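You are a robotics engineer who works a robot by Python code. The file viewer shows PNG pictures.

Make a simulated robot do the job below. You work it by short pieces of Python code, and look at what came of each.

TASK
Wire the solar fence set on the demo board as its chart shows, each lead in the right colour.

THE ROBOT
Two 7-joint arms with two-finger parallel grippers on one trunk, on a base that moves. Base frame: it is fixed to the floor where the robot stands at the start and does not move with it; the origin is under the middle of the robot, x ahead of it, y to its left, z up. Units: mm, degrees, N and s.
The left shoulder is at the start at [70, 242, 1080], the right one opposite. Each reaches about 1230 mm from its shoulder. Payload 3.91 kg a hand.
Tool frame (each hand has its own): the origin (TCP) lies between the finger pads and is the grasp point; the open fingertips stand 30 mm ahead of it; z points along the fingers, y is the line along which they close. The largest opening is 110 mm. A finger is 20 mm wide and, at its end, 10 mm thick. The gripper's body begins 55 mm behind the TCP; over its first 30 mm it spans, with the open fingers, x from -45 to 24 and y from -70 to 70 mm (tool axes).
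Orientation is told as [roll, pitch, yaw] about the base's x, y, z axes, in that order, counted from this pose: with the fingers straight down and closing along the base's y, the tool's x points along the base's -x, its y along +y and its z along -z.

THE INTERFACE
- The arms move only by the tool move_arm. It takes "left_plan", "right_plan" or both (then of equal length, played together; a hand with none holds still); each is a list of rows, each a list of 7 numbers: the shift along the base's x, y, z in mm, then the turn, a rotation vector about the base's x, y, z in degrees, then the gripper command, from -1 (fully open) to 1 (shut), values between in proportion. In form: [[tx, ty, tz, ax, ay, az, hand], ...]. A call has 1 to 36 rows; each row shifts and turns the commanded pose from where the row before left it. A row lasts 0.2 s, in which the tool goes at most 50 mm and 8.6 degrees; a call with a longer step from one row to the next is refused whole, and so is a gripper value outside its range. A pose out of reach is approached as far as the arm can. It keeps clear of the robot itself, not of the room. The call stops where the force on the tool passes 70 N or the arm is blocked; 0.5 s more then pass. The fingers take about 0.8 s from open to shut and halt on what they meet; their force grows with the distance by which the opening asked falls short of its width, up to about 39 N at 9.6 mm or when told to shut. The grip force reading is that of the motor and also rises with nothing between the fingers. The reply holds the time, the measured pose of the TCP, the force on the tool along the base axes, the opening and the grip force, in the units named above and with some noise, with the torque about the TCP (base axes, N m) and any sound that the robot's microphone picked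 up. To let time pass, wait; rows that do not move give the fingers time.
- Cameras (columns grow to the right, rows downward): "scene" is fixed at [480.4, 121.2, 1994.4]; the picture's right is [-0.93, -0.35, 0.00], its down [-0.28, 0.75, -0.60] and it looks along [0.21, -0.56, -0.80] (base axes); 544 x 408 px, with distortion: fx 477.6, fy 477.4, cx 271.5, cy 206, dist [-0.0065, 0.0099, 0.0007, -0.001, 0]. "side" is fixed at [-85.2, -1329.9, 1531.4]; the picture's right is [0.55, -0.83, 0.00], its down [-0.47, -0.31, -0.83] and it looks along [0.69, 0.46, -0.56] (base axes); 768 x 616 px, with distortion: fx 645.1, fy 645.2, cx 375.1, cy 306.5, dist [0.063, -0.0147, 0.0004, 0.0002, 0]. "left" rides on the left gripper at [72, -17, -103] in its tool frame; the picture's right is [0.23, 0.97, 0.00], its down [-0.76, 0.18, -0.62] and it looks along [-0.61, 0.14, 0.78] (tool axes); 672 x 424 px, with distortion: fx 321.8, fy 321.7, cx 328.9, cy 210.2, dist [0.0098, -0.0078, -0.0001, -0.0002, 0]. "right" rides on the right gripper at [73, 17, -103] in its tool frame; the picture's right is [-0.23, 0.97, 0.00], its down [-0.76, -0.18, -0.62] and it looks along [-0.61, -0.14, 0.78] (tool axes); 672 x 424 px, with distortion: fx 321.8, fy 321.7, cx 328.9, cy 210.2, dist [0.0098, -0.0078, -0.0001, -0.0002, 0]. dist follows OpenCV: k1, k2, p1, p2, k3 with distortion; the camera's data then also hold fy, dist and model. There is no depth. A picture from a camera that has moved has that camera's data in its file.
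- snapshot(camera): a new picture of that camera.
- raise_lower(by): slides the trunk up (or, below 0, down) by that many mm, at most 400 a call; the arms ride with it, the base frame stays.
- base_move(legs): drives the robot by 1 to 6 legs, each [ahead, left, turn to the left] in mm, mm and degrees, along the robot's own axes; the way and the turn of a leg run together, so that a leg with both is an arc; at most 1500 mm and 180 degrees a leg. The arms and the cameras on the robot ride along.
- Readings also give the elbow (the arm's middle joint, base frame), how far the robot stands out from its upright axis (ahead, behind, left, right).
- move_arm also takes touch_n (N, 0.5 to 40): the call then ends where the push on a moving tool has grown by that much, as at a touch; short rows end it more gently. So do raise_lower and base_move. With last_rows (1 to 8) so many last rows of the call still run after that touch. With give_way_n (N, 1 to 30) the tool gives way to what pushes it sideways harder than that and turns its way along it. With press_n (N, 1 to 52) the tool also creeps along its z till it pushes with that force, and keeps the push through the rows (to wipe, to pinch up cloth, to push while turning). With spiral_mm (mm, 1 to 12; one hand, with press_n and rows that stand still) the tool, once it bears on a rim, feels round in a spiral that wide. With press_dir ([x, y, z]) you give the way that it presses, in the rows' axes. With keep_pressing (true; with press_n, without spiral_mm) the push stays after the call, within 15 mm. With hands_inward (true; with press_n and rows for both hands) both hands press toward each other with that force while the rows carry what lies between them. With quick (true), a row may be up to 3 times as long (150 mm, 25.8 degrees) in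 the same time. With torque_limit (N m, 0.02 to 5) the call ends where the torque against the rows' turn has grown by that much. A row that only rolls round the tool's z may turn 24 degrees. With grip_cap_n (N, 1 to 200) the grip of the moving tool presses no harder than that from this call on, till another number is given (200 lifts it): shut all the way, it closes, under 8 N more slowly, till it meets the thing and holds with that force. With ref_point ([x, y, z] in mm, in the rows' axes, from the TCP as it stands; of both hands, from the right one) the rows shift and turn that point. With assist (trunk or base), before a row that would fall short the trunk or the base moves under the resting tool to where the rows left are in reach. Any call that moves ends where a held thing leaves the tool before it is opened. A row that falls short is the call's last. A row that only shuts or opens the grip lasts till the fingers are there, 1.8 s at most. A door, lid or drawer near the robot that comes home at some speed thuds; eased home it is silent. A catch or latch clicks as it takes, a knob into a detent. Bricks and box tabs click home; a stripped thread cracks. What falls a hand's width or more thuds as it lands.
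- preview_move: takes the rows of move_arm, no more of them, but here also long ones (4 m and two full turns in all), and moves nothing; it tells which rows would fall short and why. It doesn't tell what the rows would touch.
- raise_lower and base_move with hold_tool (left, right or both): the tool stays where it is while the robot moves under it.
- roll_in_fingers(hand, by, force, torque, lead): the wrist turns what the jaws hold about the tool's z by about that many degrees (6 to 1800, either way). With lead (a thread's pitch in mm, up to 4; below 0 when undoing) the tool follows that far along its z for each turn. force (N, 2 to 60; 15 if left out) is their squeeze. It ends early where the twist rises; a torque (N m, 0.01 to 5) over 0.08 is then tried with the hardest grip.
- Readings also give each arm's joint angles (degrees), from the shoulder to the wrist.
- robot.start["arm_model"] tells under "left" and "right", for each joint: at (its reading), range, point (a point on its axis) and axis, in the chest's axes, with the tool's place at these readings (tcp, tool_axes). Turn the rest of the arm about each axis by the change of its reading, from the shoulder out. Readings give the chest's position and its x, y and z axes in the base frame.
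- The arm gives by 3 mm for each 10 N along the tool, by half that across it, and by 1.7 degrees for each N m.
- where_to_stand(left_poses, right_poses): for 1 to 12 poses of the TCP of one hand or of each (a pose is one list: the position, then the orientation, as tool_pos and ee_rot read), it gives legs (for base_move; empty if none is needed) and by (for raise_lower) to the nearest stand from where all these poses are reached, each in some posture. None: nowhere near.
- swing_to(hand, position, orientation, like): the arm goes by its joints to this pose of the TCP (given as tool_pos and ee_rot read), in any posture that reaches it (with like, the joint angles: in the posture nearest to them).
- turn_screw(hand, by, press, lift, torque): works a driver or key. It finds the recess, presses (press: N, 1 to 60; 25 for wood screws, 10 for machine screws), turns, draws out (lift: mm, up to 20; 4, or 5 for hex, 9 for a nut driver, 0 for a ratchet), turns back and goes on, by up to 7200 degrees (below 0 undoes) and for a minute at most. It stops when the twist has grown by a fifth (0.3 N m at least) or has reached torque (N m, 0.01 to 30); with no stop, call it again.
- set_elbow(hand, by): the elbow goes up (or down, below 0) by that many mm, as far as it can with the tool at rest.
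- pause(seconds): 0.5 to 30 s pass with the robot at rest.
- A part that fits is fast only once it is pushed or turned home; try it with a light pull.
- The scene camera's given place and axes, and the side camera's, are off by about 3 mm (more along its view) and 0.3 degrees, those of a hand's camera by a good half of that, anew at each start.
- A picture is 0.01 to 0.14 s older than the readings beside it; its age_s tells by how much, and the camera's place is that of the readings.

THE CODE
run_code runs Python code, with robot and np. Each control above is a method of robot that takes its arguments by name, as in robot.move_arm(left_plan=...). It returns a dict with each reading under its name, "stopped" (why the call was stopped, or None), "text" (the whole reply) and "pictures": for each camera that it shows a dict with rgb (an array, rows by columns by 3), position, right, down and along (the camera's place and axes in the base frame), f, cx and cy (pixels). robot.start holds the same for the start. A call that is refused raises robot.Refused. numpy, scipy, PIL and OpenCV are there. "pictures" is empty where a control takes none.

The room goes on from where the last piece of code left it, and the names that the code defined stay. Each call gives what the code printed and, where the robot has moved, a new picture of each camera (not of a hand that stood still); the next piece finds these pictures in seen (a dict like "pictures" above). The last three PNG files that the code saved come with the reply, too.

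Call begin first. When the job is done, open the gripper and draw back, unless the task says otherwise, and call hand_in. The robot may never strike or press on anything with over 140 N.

Request:
begin()

```text
The code runs in /workdir/runs/start0.
time: 0.0
left_tool_pos: [908.3, -13.4, 1185.8]
left_ee_rot: [0.2, -0.1, 0.0]
left_wrist_force: [-0.5, -0.1, 0.2]
left_wrist_torque: [0.02, -0.01, 0.0]
left_grip_width: 110.0
left_grasp_force: 0.0
left_joint angles: [102.2, 14.4, -75.2, 65.2, -86.6, 110.6, -127.0]
left_elbow: [587.8, 342.8, 1203.0]
right_tool_pos: [413.8, -586.7, 1254.0]
right_ee_rot: [0.1, 0.0, -0.2]
right_wrist_force: [0.3, -0.3, 0.7]
right_wrist_torque: [0.01, 0.0, 0.0]
right_grip_width: 109.9
right_grasp_force: 0.0
right_joint angles: [39.2, 111.5, -6.2, 117.6, -57.5, 110.5, -155.0]
right_elbow: [-25.6, -744.4, 1251.8]
trunk travel left (down, up): [-525.0, 415.0]
robot x, y, heading: [2.4, -0.3, 0.1]
stands out: [973.0, 270.0, 432.0, 846.0]
chest position: [7.8, -4.4, 1079.9]
chest axes: [[1.0, 0.0, -0.0076], [0.0, 1.0, 0.004], [0.0076, -0.004, 1.0]]
at 0 s; pictures: scene, right, left, side
```

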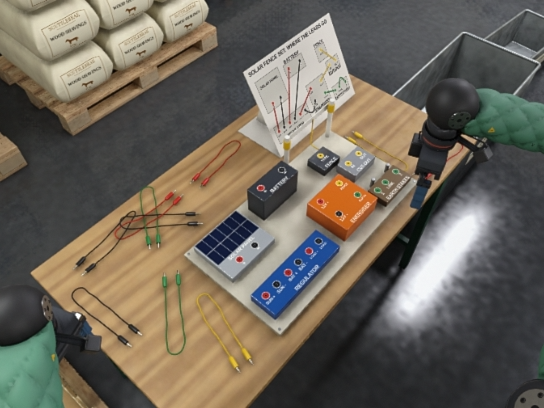

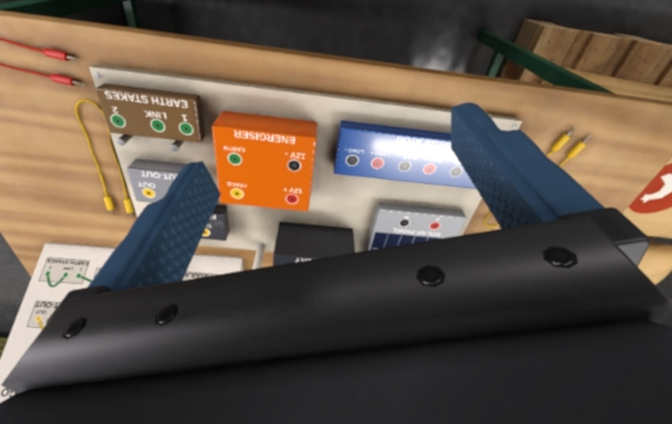

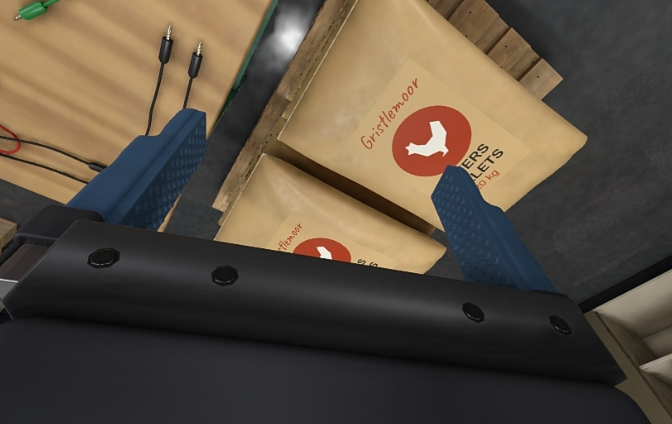

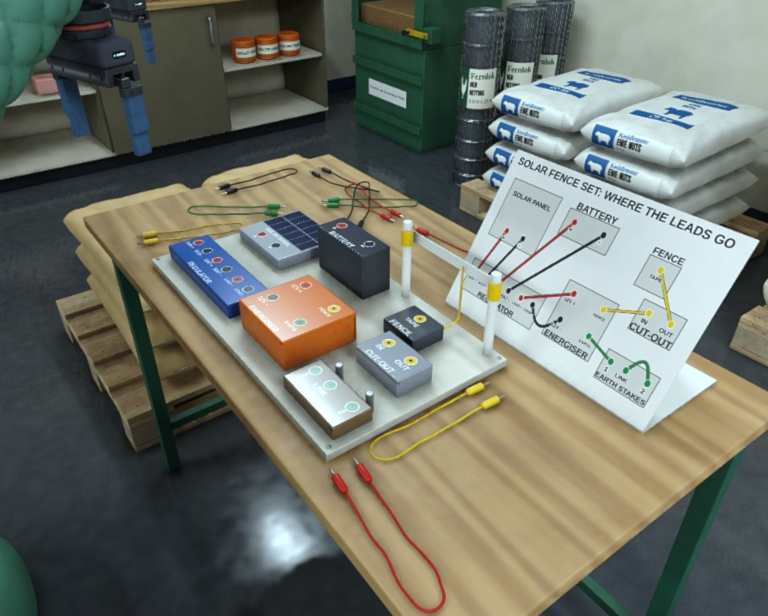

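```python
from PIL import Image
import cv2, os
print(robot.start.keys())
P=robot.start['pictures']
for k,v in P.items():
    print(k,{a:(b if a!='rgb' else b.shape) for a,b in v.items()})
def crop(img,x0,y0,x1,y1,s,name):
    im=Image.fromarray(img[y0:y1,x0:x1]).resize(((x1-x0)*s,(y1-y0)*s),Image.LANCZOS); im.save(name)
crop(P['side']['rgb'],440,140,768,440,4,'a.png')
crop(P['scene']['rgb'],20,0,470,400,3,'b.png')
crop(P['side']['rgb'],120,140,520,480,3,'c.png')
print(robot.start['arm_model'])
```

```text
dict_keys(['stopped', 'text', 'time', 'left_tool_pos', 'left_ee_rot', 'left_wrist_force', 'left_wrist_torque', 'left_grip_width', 'left_grasp_force', 'left_joint angles', 'left_elbow', 'right_tool_pos', 'right_ee_rot', 'right_wrist_force', 'right_wrist_torque', 'right_grip_width', 'right_grasp_force', 'right_joint angles', 'right_elbow', 'trunk travel left (down, up)', 'robot x, y, heading', 'stands out', 'chest position', 'chest axes', 'pictures', 'arm_model'])
scene {'position': array([ 480.4,  121.2, 1994.4]), 'right': array([-0.9349, -0.355 ,  0.    ]), 'down': array([-0.2832,  0.7458, -0.603 ]), 'along': array([ 0.214 , -0.5637, -0.7977]), 'f': 477.6, 'cx': 271.5, 'cy': 206.0, 'fy': 477.4, 'dist': array([-0.0065,  0.0099,  0.0007, -0.001 ,  0.    ]), 'model': 'radial', 'age_s': 0.098, 'rgb': (408, 544, 3)}
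right {'position': array([ 344.5, -570.6, 1359.1]), 'right': array([0.2286, 0.9735, 0.0024]), 'down': array([ 0.7604, -0.1801,  0.624 ]), 'along': array([ 0.608 , -0.1408, -0.7814]), 'f': 321.8, 'cx': 328.9, 'cy': 210.2, 'fy': 321.7, 'dist': array([ 0.0098, -0.0078, -0.0001, -0.0002,  0.    ]), 'model': 'radial', 'age_s': 0.041, 'rgb': (424, 672, 3)}
left {'position': array([ 838.1,  -29. , 1289.1]), 'right': array([-0.2284,  0.9736,  0.0012]), 'down': array([0.7615, 0.1779, 0.6232]), 'along': array([ 0.6065,  0.1433, -0.782 ]), 'f': 321.8, 'cx': 328.9, 'cy': 210.2, 'fy': 321.7, 'dist': array([ 0.0098, -0.0078, -0.0001, -0.0002,  0.    ]), 'model': 'radial', 'age_s': 0.029, 'rgb': (424, 672, 3)}
side {'position': array([  -85.2, -1329.9,  1531.4]), 'right': array([ 0.5517, -0.834 ,  0.    ]), 'down': array([-0.4705, -0.3113, -0.8257]), 'along': array([ 0.6886,  0.4556, -0.5642]), 'f': 645.1, 'cx': 375.1, 'cy': 306.5, 'fy': 645.2, 'dist': array([ 0.063 , -0.0147,  0.0004,  0.0002,  0.    ]), 'model': 'radial', 'age_s': 0.084, 'rgb': (616, 768, 3)}
{'left': {'at': [102.17, 14.35, -75.2, 65.16, -86.63, 110.62, -127.03], 'range': [[-66.0, 170.0], [-23.0, 147.0], [-147.0, 147.0], [2.0, 144.0], [-164.0, 164.0], [-115.0, 115.0], [-172.0, 172.0]], 'point': [[61.8, 160.2, 0.6], [61.8, 246.9, 0.2], [215.2, 287.2, 34.4], [579.7, 346.7, 125.4], [698.1, 250.7, 186.1], [887.8, -1.9, 310.2], [888.6, -2.3, 255.2]], 'axis': [[0.0, -1.0, 0.004], [-0.2183, 0.0039, 0.9759], [-0.9454, -0.2487, -0.2104], [0.2728, -0.2513, -0.9287], [-0.5588, 0.7443, -0.3656], [0.7978, 0.6029, 0.0079], [-0.0149, 0.0067, 0.9999]], 'slides': [False, False, False, False, False, False, False], 'tcp': [890.6, -3.2, 120.2], 'tool_axes': [[-0.9999, -0.0008, -0.0149], [-0.0007, 1.0, -0.0067], [0.0149, -0.0067, -0.9999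]]}, 'right': {'at': [39.21, 111.53, -6.21, 117.63, -57.54, 110.54, -154.97], 'range': [[-66.0, 170.0], [-23.0, 147.0], [-147.0, 147.0], [2.0, 144.0], [-164.0, 164.0], [-115.0, 115.0], [-172.0, 172.0]], 'point': [[61.8, -151.5, 1.8], [61.8, -238.1, 2.2], [23.8, -388.9, 48.6], [-34.0, -742.0, 177.7], [107.3, -709.6, 254.3], [393.7, -574.6, 376.7], [394.6, -575.1, 321.7]], 'axis': [[0.0, -1.0, 0.004], [-0.7701, -0.0026, -0.638], [-0.2342, -0.9291, 0.2864], [-0.5066, 0.368, 0.7797], [0.8437, 0.3977, 0.3605], [-0.4216, 0.9067, -0.0136], [0.0152, -0.0079, -0.9999]], 'slides': [False, False, False, False, False, False, False], 'tcp': [396.6, -576.1, 186.7], 'tool_axes': [[-0.9999, 0.0015, -0.0152], [0.0016, 1.0, -0.0079], [0.0152, -0.0079, -0.9999]]}}
at 0 s; pictures: a.png, b.png, c.png
```

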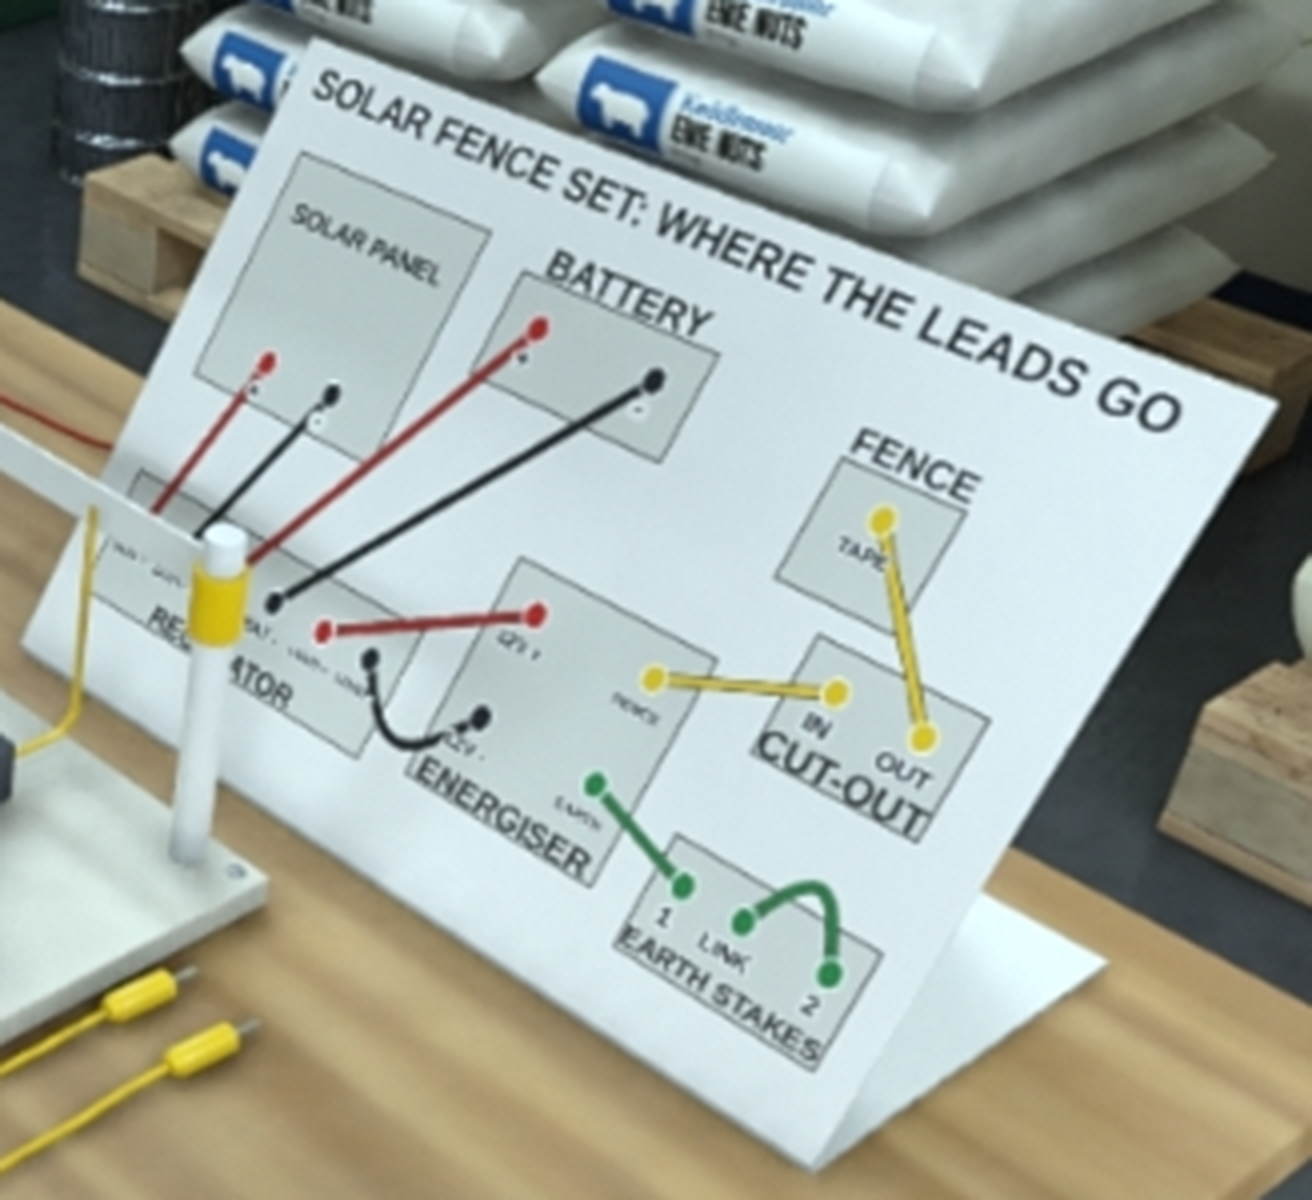

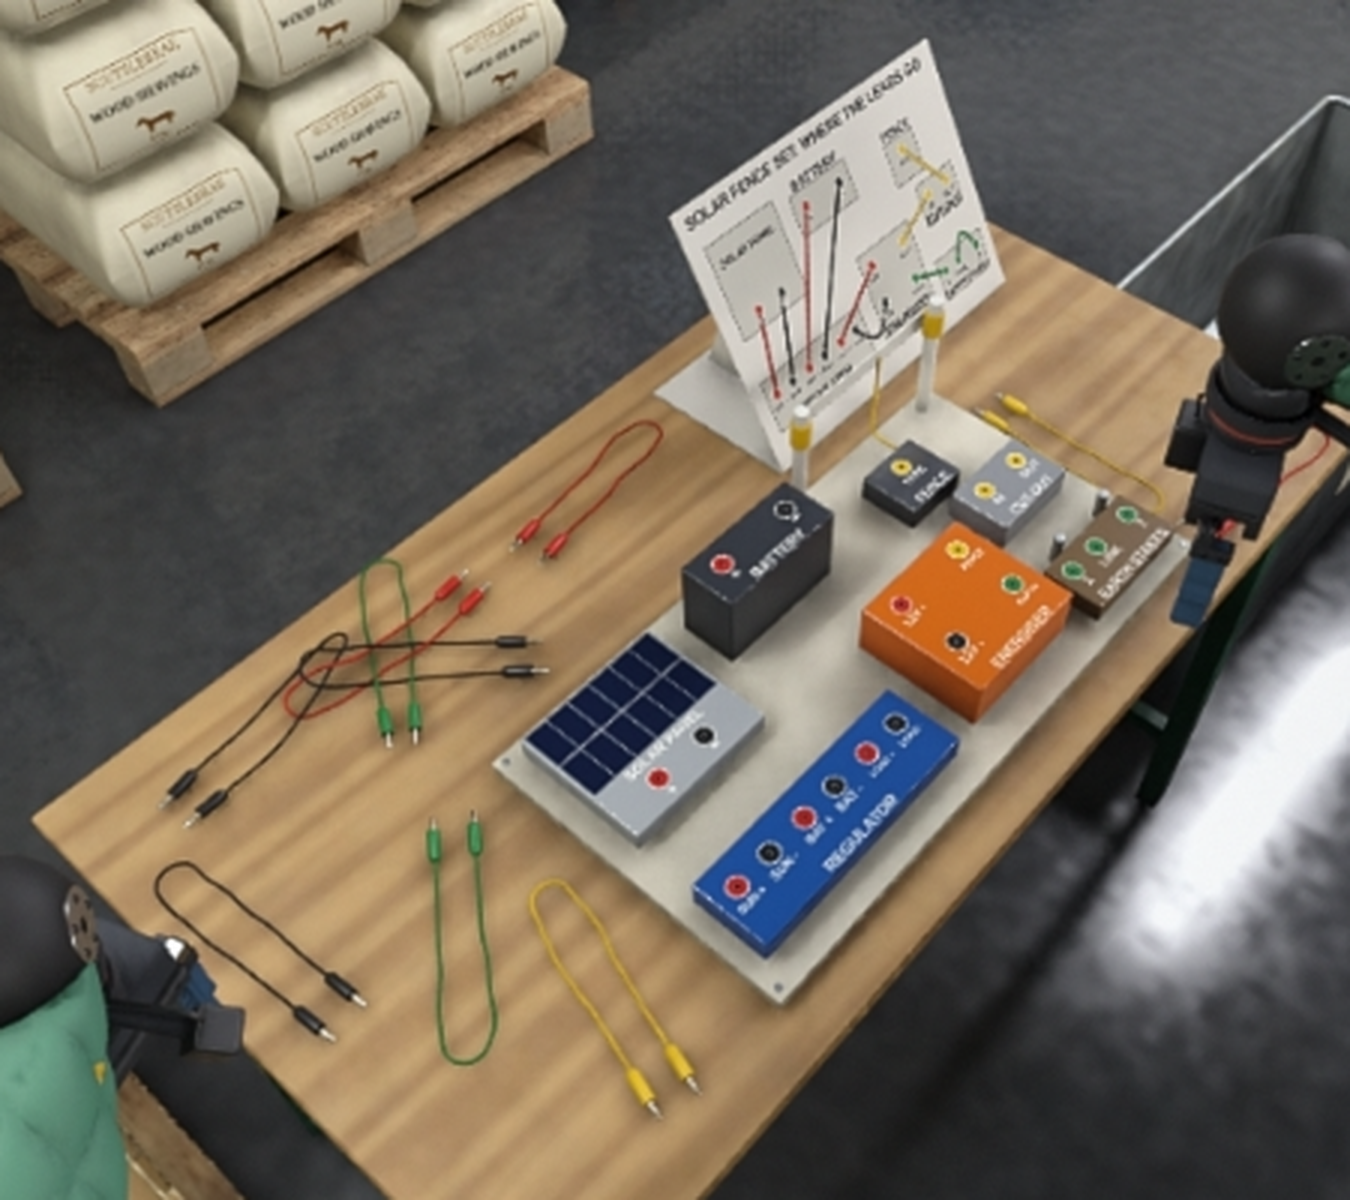

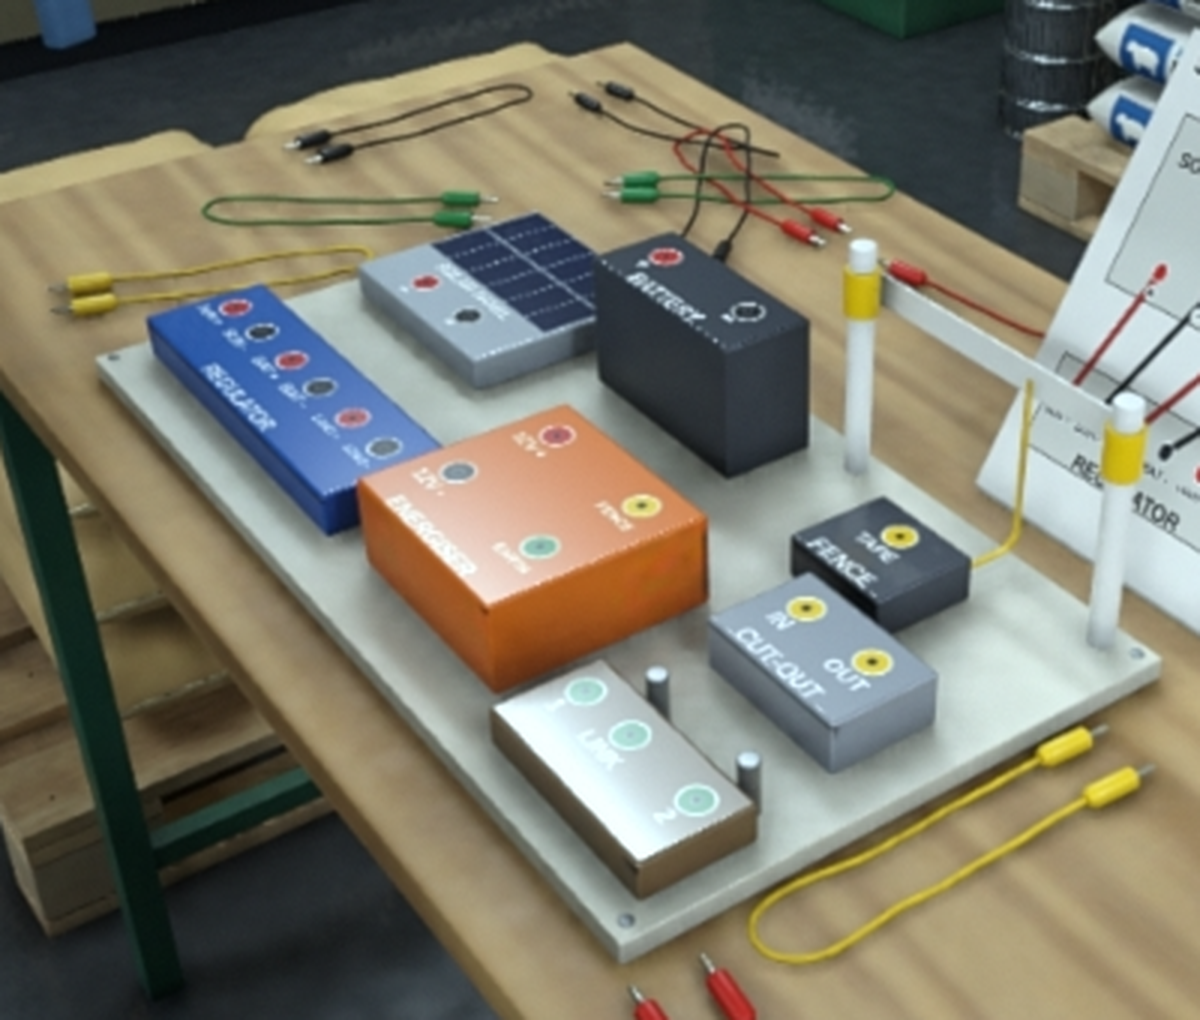

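```python
np.set_printoptions(precision=1,suppress=True,linewidth=160)
def Kof(c): return np.array([[c['f'],0,c['cx']],[0,c.get('fy',c['f']),c['cy']],[0,0,1.]])
def Rof(c):
    R=np.array([c['right'],c['down'],c['along']],float)
    u,s,vt=np.linalg.svd(R); return u@vt
def ray(c,uv):
    p=cv2.undistortPoints(np.array([[uv]],float),Kof(c),np.array(c['dist'],float))[0,0]
    d=Rof(c).T@np.array([p[0],p[1],1.]); return np.array(c['position'],float),d/np.linalg.norm(d)
def proj(c,X):
    X=np.atleast_2d(np.array(X,float))
    Y=(X-c['position'])@Rof(c).T
    uv,_=cv2.projectPoints(Y,np.zeros(3),np.zeros(3),Kof(c),np.array(c['dist'],float))
    return uv[:,0,:]
def onz(c,uv,z):
    o,d=ray(c,uv); return o+d*(z-o[2])/d[2]
def tri(obs):
    A=np.zeros((3,3));b=np.zeros(3);rs=[]
    for c,uv in obs:
        o,d=ray(c,uv);M=np.eye(3)-np.outer(d,d);A+=M;b+=M@o;rs.append((o,d))
    X=np.linalg.solve(A,b)
    return X,[float(np.linalg.norm(np.cross(X-o,d))) for o,d in rs]
sc=lambda x,y:(20+(x+.5)/3-.5,(y+.5)/3-.5)
sd=lambda x,y:(120+(x+.5)/3-.5,140+(y+.5)/3-.5)
obs={'SUN+':((737,886),(235,307)),'SUN-':((769,852),(261,332)),'BAT+':((804,818),(291,360)),'BAT-':((835,786),(319,386)),'LOAD+':((867,753),(352,417)),'LOAD-':((896,722),(384,448)),
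'P+':((658,778),(426,283)),'P-':((704,736),(467,315)),'B+':((722,564),(666,257)),'B-':((785,510),(748,312)),
'12+':((902,604),(557,435)),'12-':((957,641),(457,471)),'EF':((958,549),(641,506)),'EE':((1012,583),(540,546)),
'IN':((985,490),(806,608)),'OUT':((1017,461),(872,662)),'TAPE':((902,467),(899,537)),'S1':((1074,570),(585,691)),'LINK':((1096,547),(629,735)),'S2':((1127,514),(695,801)),
'c1':((778,988),(113,357)),'post1':((802,410),(863,246)),'post2':((936,298),(1129,400)),'tc':((34,820),(630,42)),'ytip':((657,1115),(52,289)),'gtip':((433,818),(498,200))}
S0={}
for k,(a,b) in obs.items():
    X,e=tri([(P['scene'],sc(*a)),(P['side'],sd(*b))]);S0[k]=X;print(k,X,np.array(e))
```

```text
SUN+ [ 688.8 -385.9  894.5] [1.1 1.1]
SUN- [ 674.5 -425.3  894.3] [1.5 1.5]
BAT+ [ 658.3 -467.8  893.9] [0.7 0.7]
BAT- [ 643.4 -507.3  894.8] [0.7 0.7]
LOAD+ [ 627.7 -550.2  894.3] [0.5 0.5]
LOAD- [ 612.9 -590.9  894.2] [1. 1.]
P+ [ 794.3 -462.2  888.9] [0.9 0.9]
P- [ 772.9 -517.7  889.7] [0.3 0.3]
B+ [ 810.5 -660.1  958.1] [0.1 0.1]
B- [ 778.9 -744.6  957.9] [0.3 0.3]
12+ [ 644.5 -700.5  924.6] [0. 0.]
12- [ 583.8 -677.   924.5] [0.3 0.3]
EF [ 613.5 -784.7  924.2] [0.2 0.2]
EE [ 553.4 -762.1  924.1] [0.5 0.5]
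IN [ 613.  -893.1  898.8] [0.5 0.5]
OUT [ 593.  -945.6  898.3] [1.1 1.1]
TAPE [ 703.4 -898.1  893.8] [0.4 0.4]
S1 [ 502.7 -829.3  889.2] [0. 0.]
LINK [ 488.9 -867.7  887.9] [0.1 0.1]
S2 [ 468.7 -922.6  887.7] [0.1 0.1]
c1 [ 629.2 -325.4  864.5] [1. 1.]
post1 [ 789.4 -818.7 1019.2] [0.2 0.2]
post2 [  715.3 -1020.2  1020. ] [0.1 0.1]
tc [1319.3 -244.1  848.6] [1.4 1.4]
ytip [ 683.3 -196.6  854.4] [1.3 1.3]
gtip [ 977.6 -370.   855.1] [0.4 0.4]
at 0 s; pictures: none, as the robot has not moved
```

```python
d=S0['LOAD-']-S0['SUN+']; th=np.degrees(np.arctan2(d[1],d[0]))+90; print(th)
TH=np.radians(th)
ex=np.array([np.cos(TH),np.sin(TH),0]); ey=np.array([-np.sin(TH),np.cos(TH),0]); ez=np.array([0,0,1.])
RB=np.array([ex,ey,ez]).T   # board axes in base
def toB(X): return np.array(X)@RB
def frB(X): return np.array(X)@RB.T
for k,v in S0.items(): print(k,toB(v))
def ortho(c,z,x0,x1,y0,y1,s,grid=100):
    # board frame: x up, y left
    xs=x1-np.arange(int((x1-x0)*s))/s; ys=y1-np.arange(int((y1-y0)*s))/s
    X,Y=np.meshgrid(xs,ys,indexing='ij')
    W=frB(np.stack([X,Y,np.full_like(X,z)],-1).reshape(-1,3))
    Yc=(W-c['position'])@Rof(c).T
    a=Yc[:,0]/Yc[:,2];b=Yc[:,1]/Yc[:,2];r2=a*a+b*b;k1,k2,p1,p2,k3=c['dist']
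    f=1+k1*r2+k2*r2*r2
    u=(a*f+2*p1*a*b+p2*(r2+2*a*a))*c['f']+c['cx'];v=(b*f+p1*(r2+2*b*b)+2*p2*a*b)*c['fy']+c['cy']
    bad=(Yc[:,2]<1)|(r2>2.5);u[bad]=-99
    im=cv2.remap(c['rgb'],u.reshape(X.shape).astype('f4'),v.reshape(X.shape).astype('f4'),cv2.INTER_CUBIC)
    im=np.ascontiguousarray(im)
    if grid:
        for x in np.arange(np.ceil(x0/grid)*grid,x1,grid):
            r=int(round((x1-x)*s));cv2.line(im,(0,r),(12,r),(0,255,255),1);cv2.putText(im,str(int(x)),(14,r+4),0,0.4,(0,255,255),1)
            for y in np.arange(np.ceil(y0/grid)*grid,y1,grid):
                cc=int(round((y1-y)*s));cv2.drawMarker(im,(cc,r),(0,255,255),cv2.MARKER_CROSS,5,1)
        for y in np.arange(np.ceil(y0/grid)*grid,y1,grid):
            cc=int(round((y1-y)*s));cv2.putText(im,str(int(y)),(cc-14,12),0,0.4,(0,255,255),1)
    return im
def save(im,n): Image.fromarray(im).save(n)
save(ortho(P['scene'],854,550,1450,-1150,350,1),'a.png')
save(ortho(P['side'],854,550,1450,-1150,350,1),'b.png')
```

```text
-20.306977439446996
SUN+ [ 779.9 -122.8  894.5]
SUN- [ 780.2 -164.8  894.3]
BAT+ [ 779.8 -210.2  893.9]
BAT- [ 779.4 -252.5  894.8]
LOAD+ [ 779.7 -298.1  894.3]
LOAD- [ 779.9 -341.5  894.2]
P+ [ 905.4 -157.8  888.9]
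P- [ 904.5 -217.3  889.7]
B+ [ 989.2 -337.8  958.1]
B- [ 988.9 -428.   957.9]
12+ [ 847.5 -433.3  924.6]
12- [ 782.5 -432.3  924.5]
EF [ 847.7 -523.   924.2]
EE [ 783.5 -522.6  924.1]
IN [ 884.8 -624.8  898.8]
OUT [ 884.3 -681.1  898.3]
TAPE [ 971.4 -598.2  893.8]
S1 [ 759.3 -603.3  889.2]
LINK [ 759.7 -644.   887.9]
S2 [ 759.8 -702.5  887.7]
c1 [703.1 -86.8 864.5]
post1 [1024.5 -493.8 1019.2]
post2 [1024.9 -708.5 1020. ]
tc [1322.   228.9  848.6]
ytip [709.   52.8 854.4]
gtip [1045.3   -7.8  855.1]
at 0 s; pictures: a.png, b.png
```

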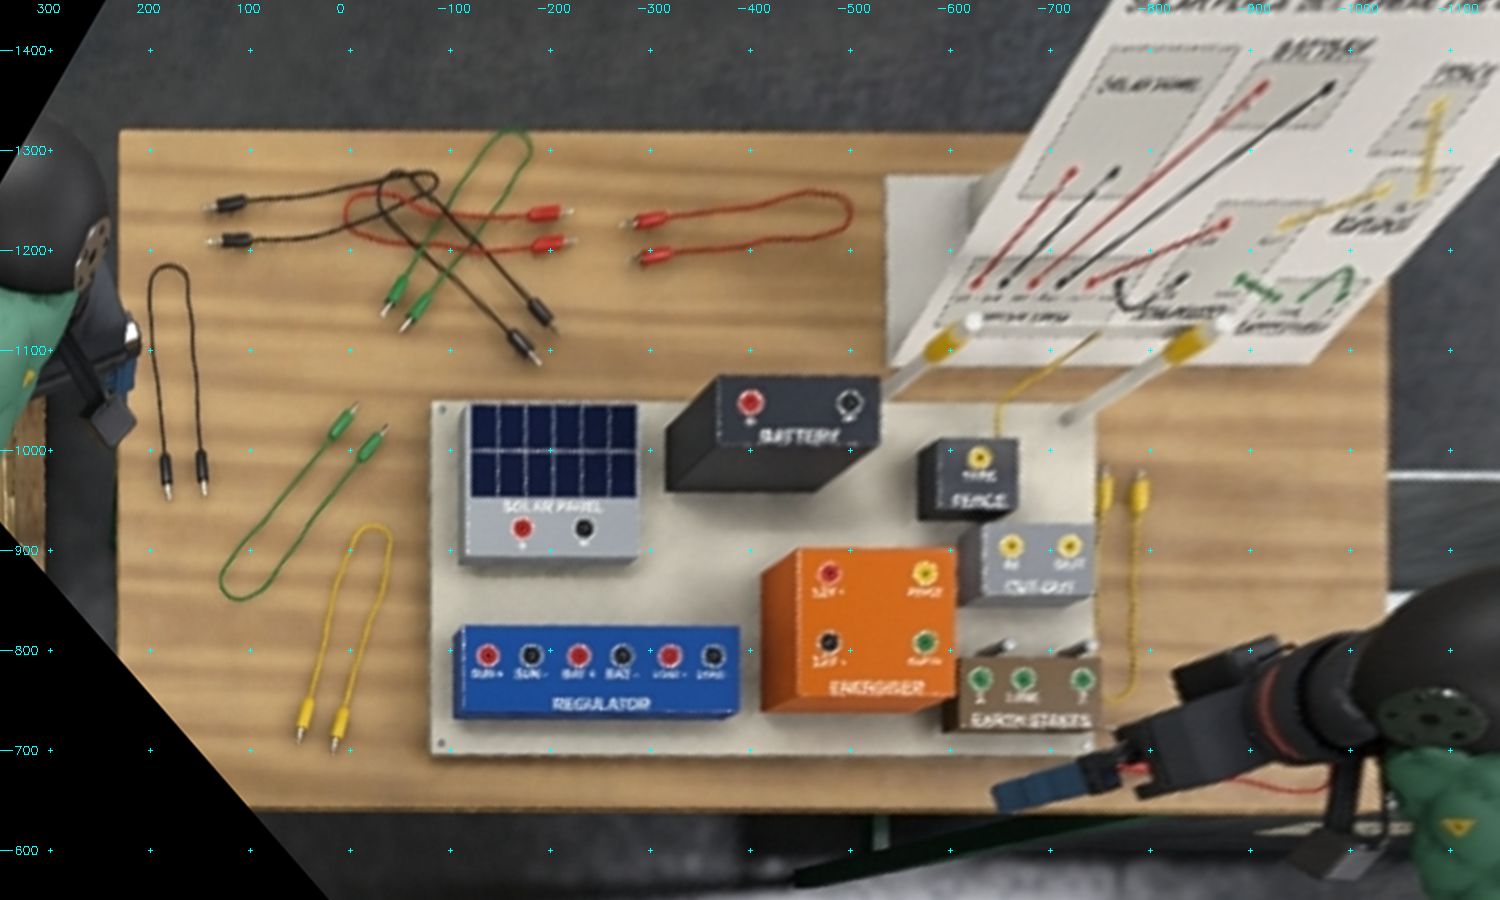

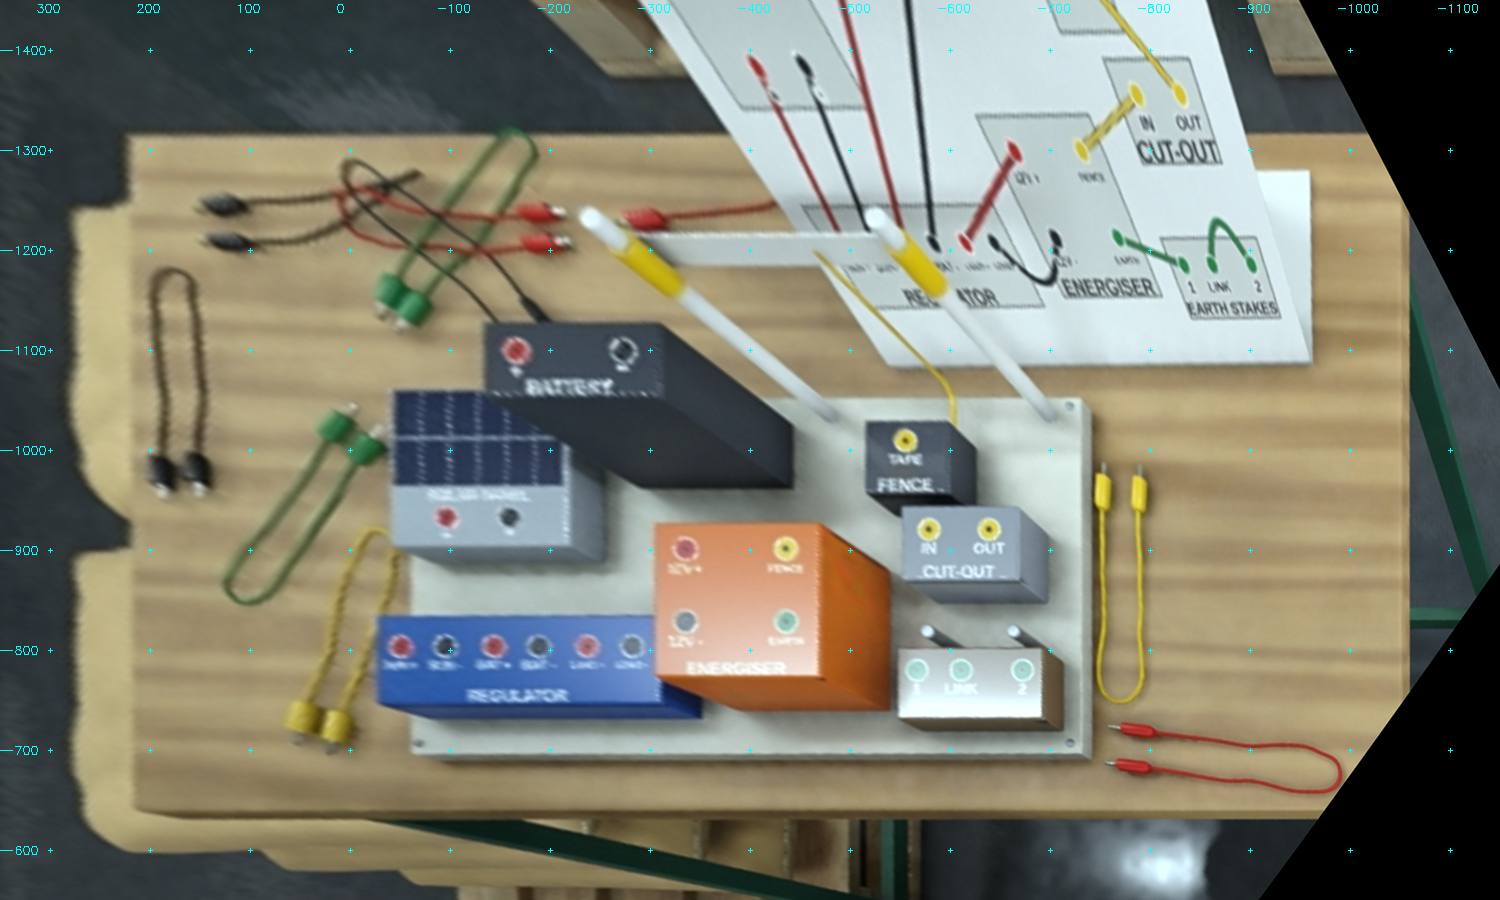

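```python
import time
from scipy.spatial.transform import Rotation as Rot
from scipy.optimize import least_squares
AM=robot.start['arm_model']
R0=np.diag([-1.,1,-1])
def rpy2R(r): return Rot.from_euler('xyz',r,degrees=True).as_matrix()@R0
def R2rpy(R): return Rot.from_matrix(R@R0.T).as_euler('xyz',degrees=True)
def rod(a,t):
    K=np.array([[0,-a[2],a[1]],[a[2],0,-a[0]],[-a[1],a[0],0]]);return np.eye(3)+np.sin(t)*K+(1-np.cos(t))*K@K
def fk(h,q,full=False):
    m=AM[h];R=np.eye(3);t=np.zeros(3);pts=[];axs=[]
    for i in range(7):
        a=np.array(m['axis'][i]);a=a/np.linalg.norm(a);p=np.array(m['point'][i])
        pts.append(R@p+t);axs.append(R@a)
        Ri=rod(a,np.radians(q[i]-m['at'][i]));t=R@(p-Ri@p)+t;R=R@Ri
    T=np.array(m['tool_axes']).T
    if full: return R@np.array(m['tcp'])+t,R@T,np.array(pts),np.array(axs)
    return R@np.array(m['tcp'])+t,R@T
st=robot.start
C=np.array(st['chest axes']).T;cp=np.array(st['chest position'])
for h in ['left','right']:
    p,R=fk(h,st[h+'_joint angles']);print(C@p+cp,R2rpy(C@R),st[h+'_tool_pos'])
    p,R,pts,ax=fk(h,[0]*7,True);print(p,'\n',pts,'\n',ax.round(2),'\n',R)
print([a for a in dir(robot) if not a.startswith('_')])
crop(P['right']['rgb'],0,60,672,424,2,'a.png')
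crop(P['side']['rgb'],0,0,200,180,5,'b.png')
crop(P['scene']['rgb'],380,60,544,240,5,'c.png')
```

```text
[ 899.2   -7.7 1193.8] [-0.2 -0.4  0.1] [908.3, -13.4, 1185.8]
[   71.    242.  -1229.7] 
 [[   61.8   160.2     0.6]
 [   61.7   246.9     0.3]
 [   63.    246.2  -162. ]
 [  103.    244.7  -540.2]
 [   67.    244.   -700.3]
 [   69.6   242.7 -1039.7]
 [   70.    242.5 -1094.7]] 
 [[ 0. -1.  0.]
 [ 1.  0.  0.]
 [-0.  0.  1.]
 [ 0. -1.  0.]
 [-0.  0.  1.]
 [ 0. -1.  0.]
 [-0.  0.  1.]] 
 [[-1. -0.  0.]
 [-0.  1. -0.]
 [-0. -0. -1.]]
[ 406.1 -581.2 1261.3] [-0.1 -0.5 -0. ] [413.8, -586.7, 1254.0]
[   71.   -242.9 -1227.8] 
 [[   61.8  -151.5     1.8]
 [   61.8  -238.1     2.2]
 [   63.   -238.7  -160.1]
 [  103.   -240.2  -538.4]
 [   67.2  -240.9  -698.4]
 [   69.7  -242.3 -1037.8]
 [   70.1  -242.5 -1092.8]] 
 [[ 0. -1.  0.]
 [-1. -0. -0.]
 [ 0. -0. -1.]
 [ 0. -1.  0.]
 [ 0. -0. -1.]
 [ 0. -1.  0.]
 [ 0. -0. -1.]] 
 [[-1. -0.  0.]
 [-0.  1. -0.]
 [-0. -0. -1.]]
['Refused', 'start']
at 0 s; pictures: a.png, b.png, c.png
```

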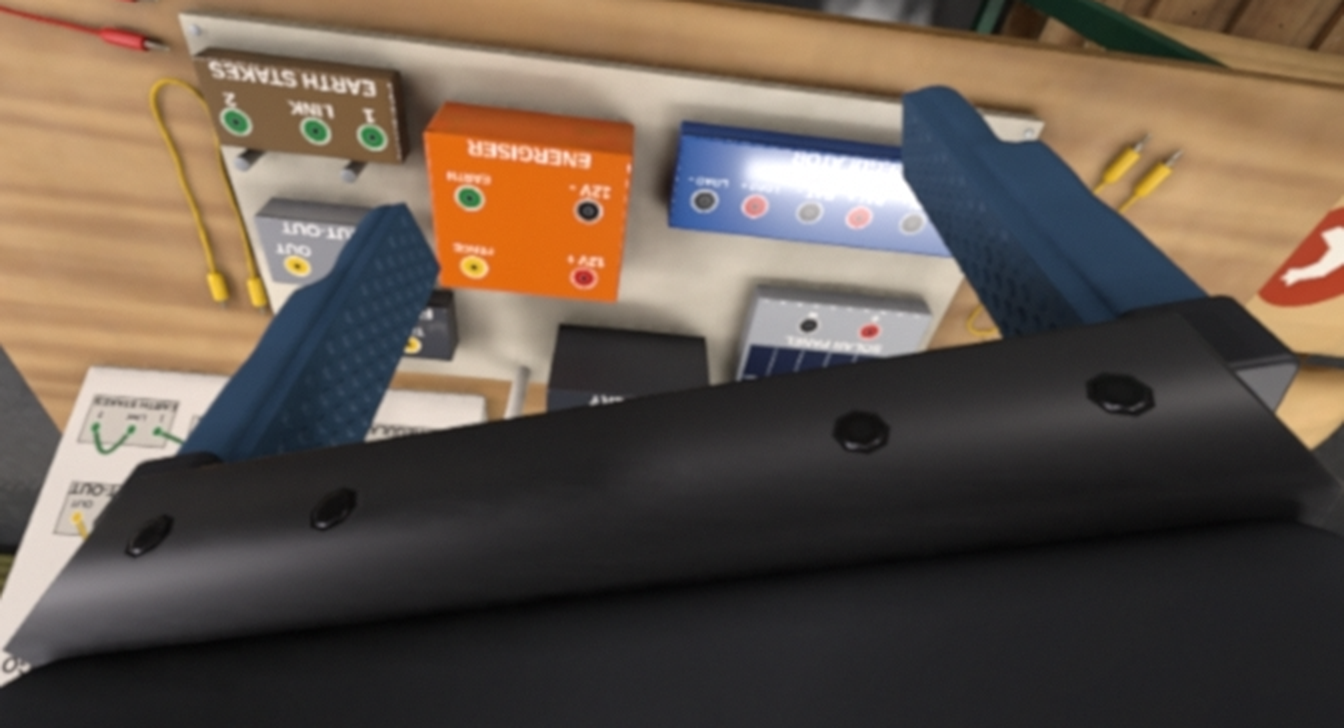

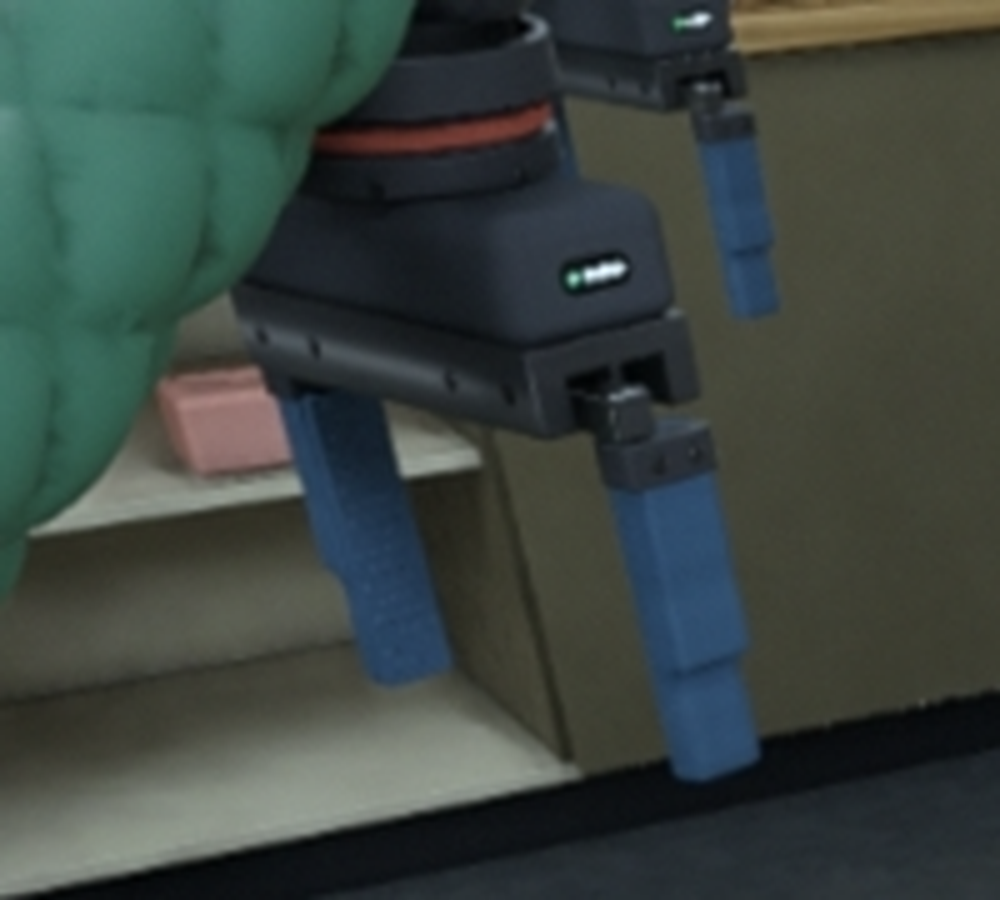

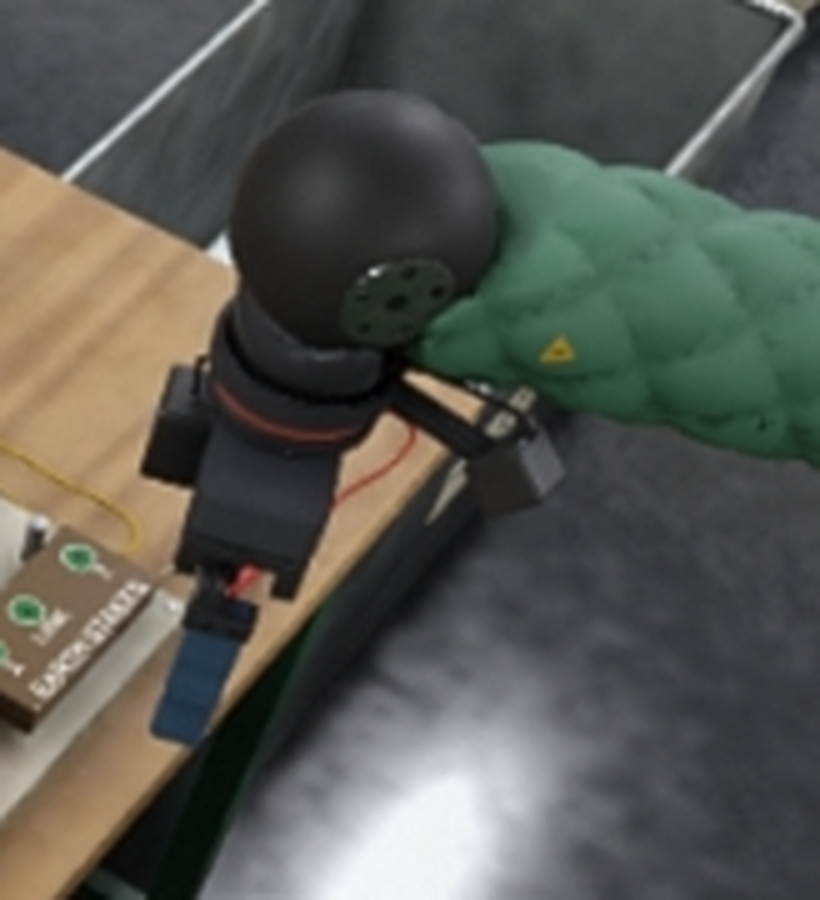

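```python
ST=dict(robot.start); PIC=dict(P)
def upd(r):
    for k,v in r.items():
        if k=='pictures':
            PIC.update(v)
        else: ST[k]=v
    return r
def pose(h): return np.array(ST[h+'_tool_pos'],float),rpy2R(ST[h+'_ee_rot'])
def poseB(h):
    p,R=pose(h);return toB(p),RB.T@R
def status():
    for h in ['left','right']:
        p,R=poseB(h)
        print(h,'B',p,'z',R[:,2].round(2).tolist(),'x',R[:,0].round(2).tolist(),'F',ST[h+'_wrist_force'],'w',ST[h+'_grip_width'],ST[h+'_grasp_force'],'q',ST[h+'_joint angles'],'elbB',toB(ST[h+'_elbow']))
    b=ST['robot x, y, heading'];print('base',toB([b[0],b[1],0])[:2],b[2]-th,'chestB',toB(ST['chest position']),'t',ST['time'],'stopped',ST['stopped'])
r=upd(robot.raise_lower(by=200));print(r['text']);status()
C=np.array(ST['chest axes']).T;cp=np.array(ST['chest position'])
for h in ['left','right']:
    p,R=fk(h,ST[h+'_joint angles']);print(C@p+cp-ST[h+'_tool_pos'])
```

```text
time: 3.0
left_tool_pos: [908.4, -14.0, 1384.5]
left_ee_rot: [0.3, 0.0, 0.0]
left_wrist_force: [-0.3, 0.2, -0.7]
left_wrist_torque: [-0.02, 0.02, -0.01]
left_grip_width: 110.0
left_grasp_force: 0.0
left_joint angles: [102.1, 14.5, -75.2, 65.4, -86.5, 110.7, -126.9]
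left_elbow: [587.3, 341.1, 1399.4]
right_tool_pos: [416.7, -585.7, 1453.3]
right_ee_rot: [0.2, 0.1, -0.2]
right_wrist_force: [0.4, 0.5, 0.3]
right_wrist_torque: [0.03, 0.05, 0.0]
right_grip_width: 109.9
right_grasp_force: 0.0
right_joint angles: [39.4, 111.4, -6.4, 117.8, -57.5, 110.6, -154.8]
right_elbow: [-24.3, -747.5, 1455.5]
trunk travel left (down, up): [-725.0, 215.0]
robot x, y, heading: [2.4, -0.3, 0.1]
stands out: [974.0, 270.0, 432.0, 847.0]
chest position: [9.7, -5.8, 1279.7]
chest axes: [[1.0, 0.0, -0.0079], [0.0, 1.0, 0.0041], [0.0079, -0.0041, 1.0]]
left B [ 856.8  302.1 1384.5] z [-0.0, 0.0, -1.0] x [-0.94, -0.35, 0.0] F [-0.3, 0.2, -0.7] w 110.0 0.0 q [102.1, 14.5, -75.2, 65.4, -86.5, 110.7, -126.9] elbB [ 432.4  523.7 1399.4]
right B [ 594.1 -404.7 1453.3] z [-0.0, 0.0, -1.0] x [-0.94, -0.34, 0.0] F [0.4, 0.5, 0.3] w 109.9 0.0 q [39.4, 111.4, -6.4, 117.8, -57.5, 110.6, -154.8] elbB [ 236.6 -709.5 1455.5]
base [2.4 0.6] 20.406977439446997 chestB [  11.1   -2.1 1279.7] t 3.0 stopped None
[-8.2  5.5  7.4]
[-9.4  3.8  6.1]
at 3 s; pictures: scene, right, left, side
```

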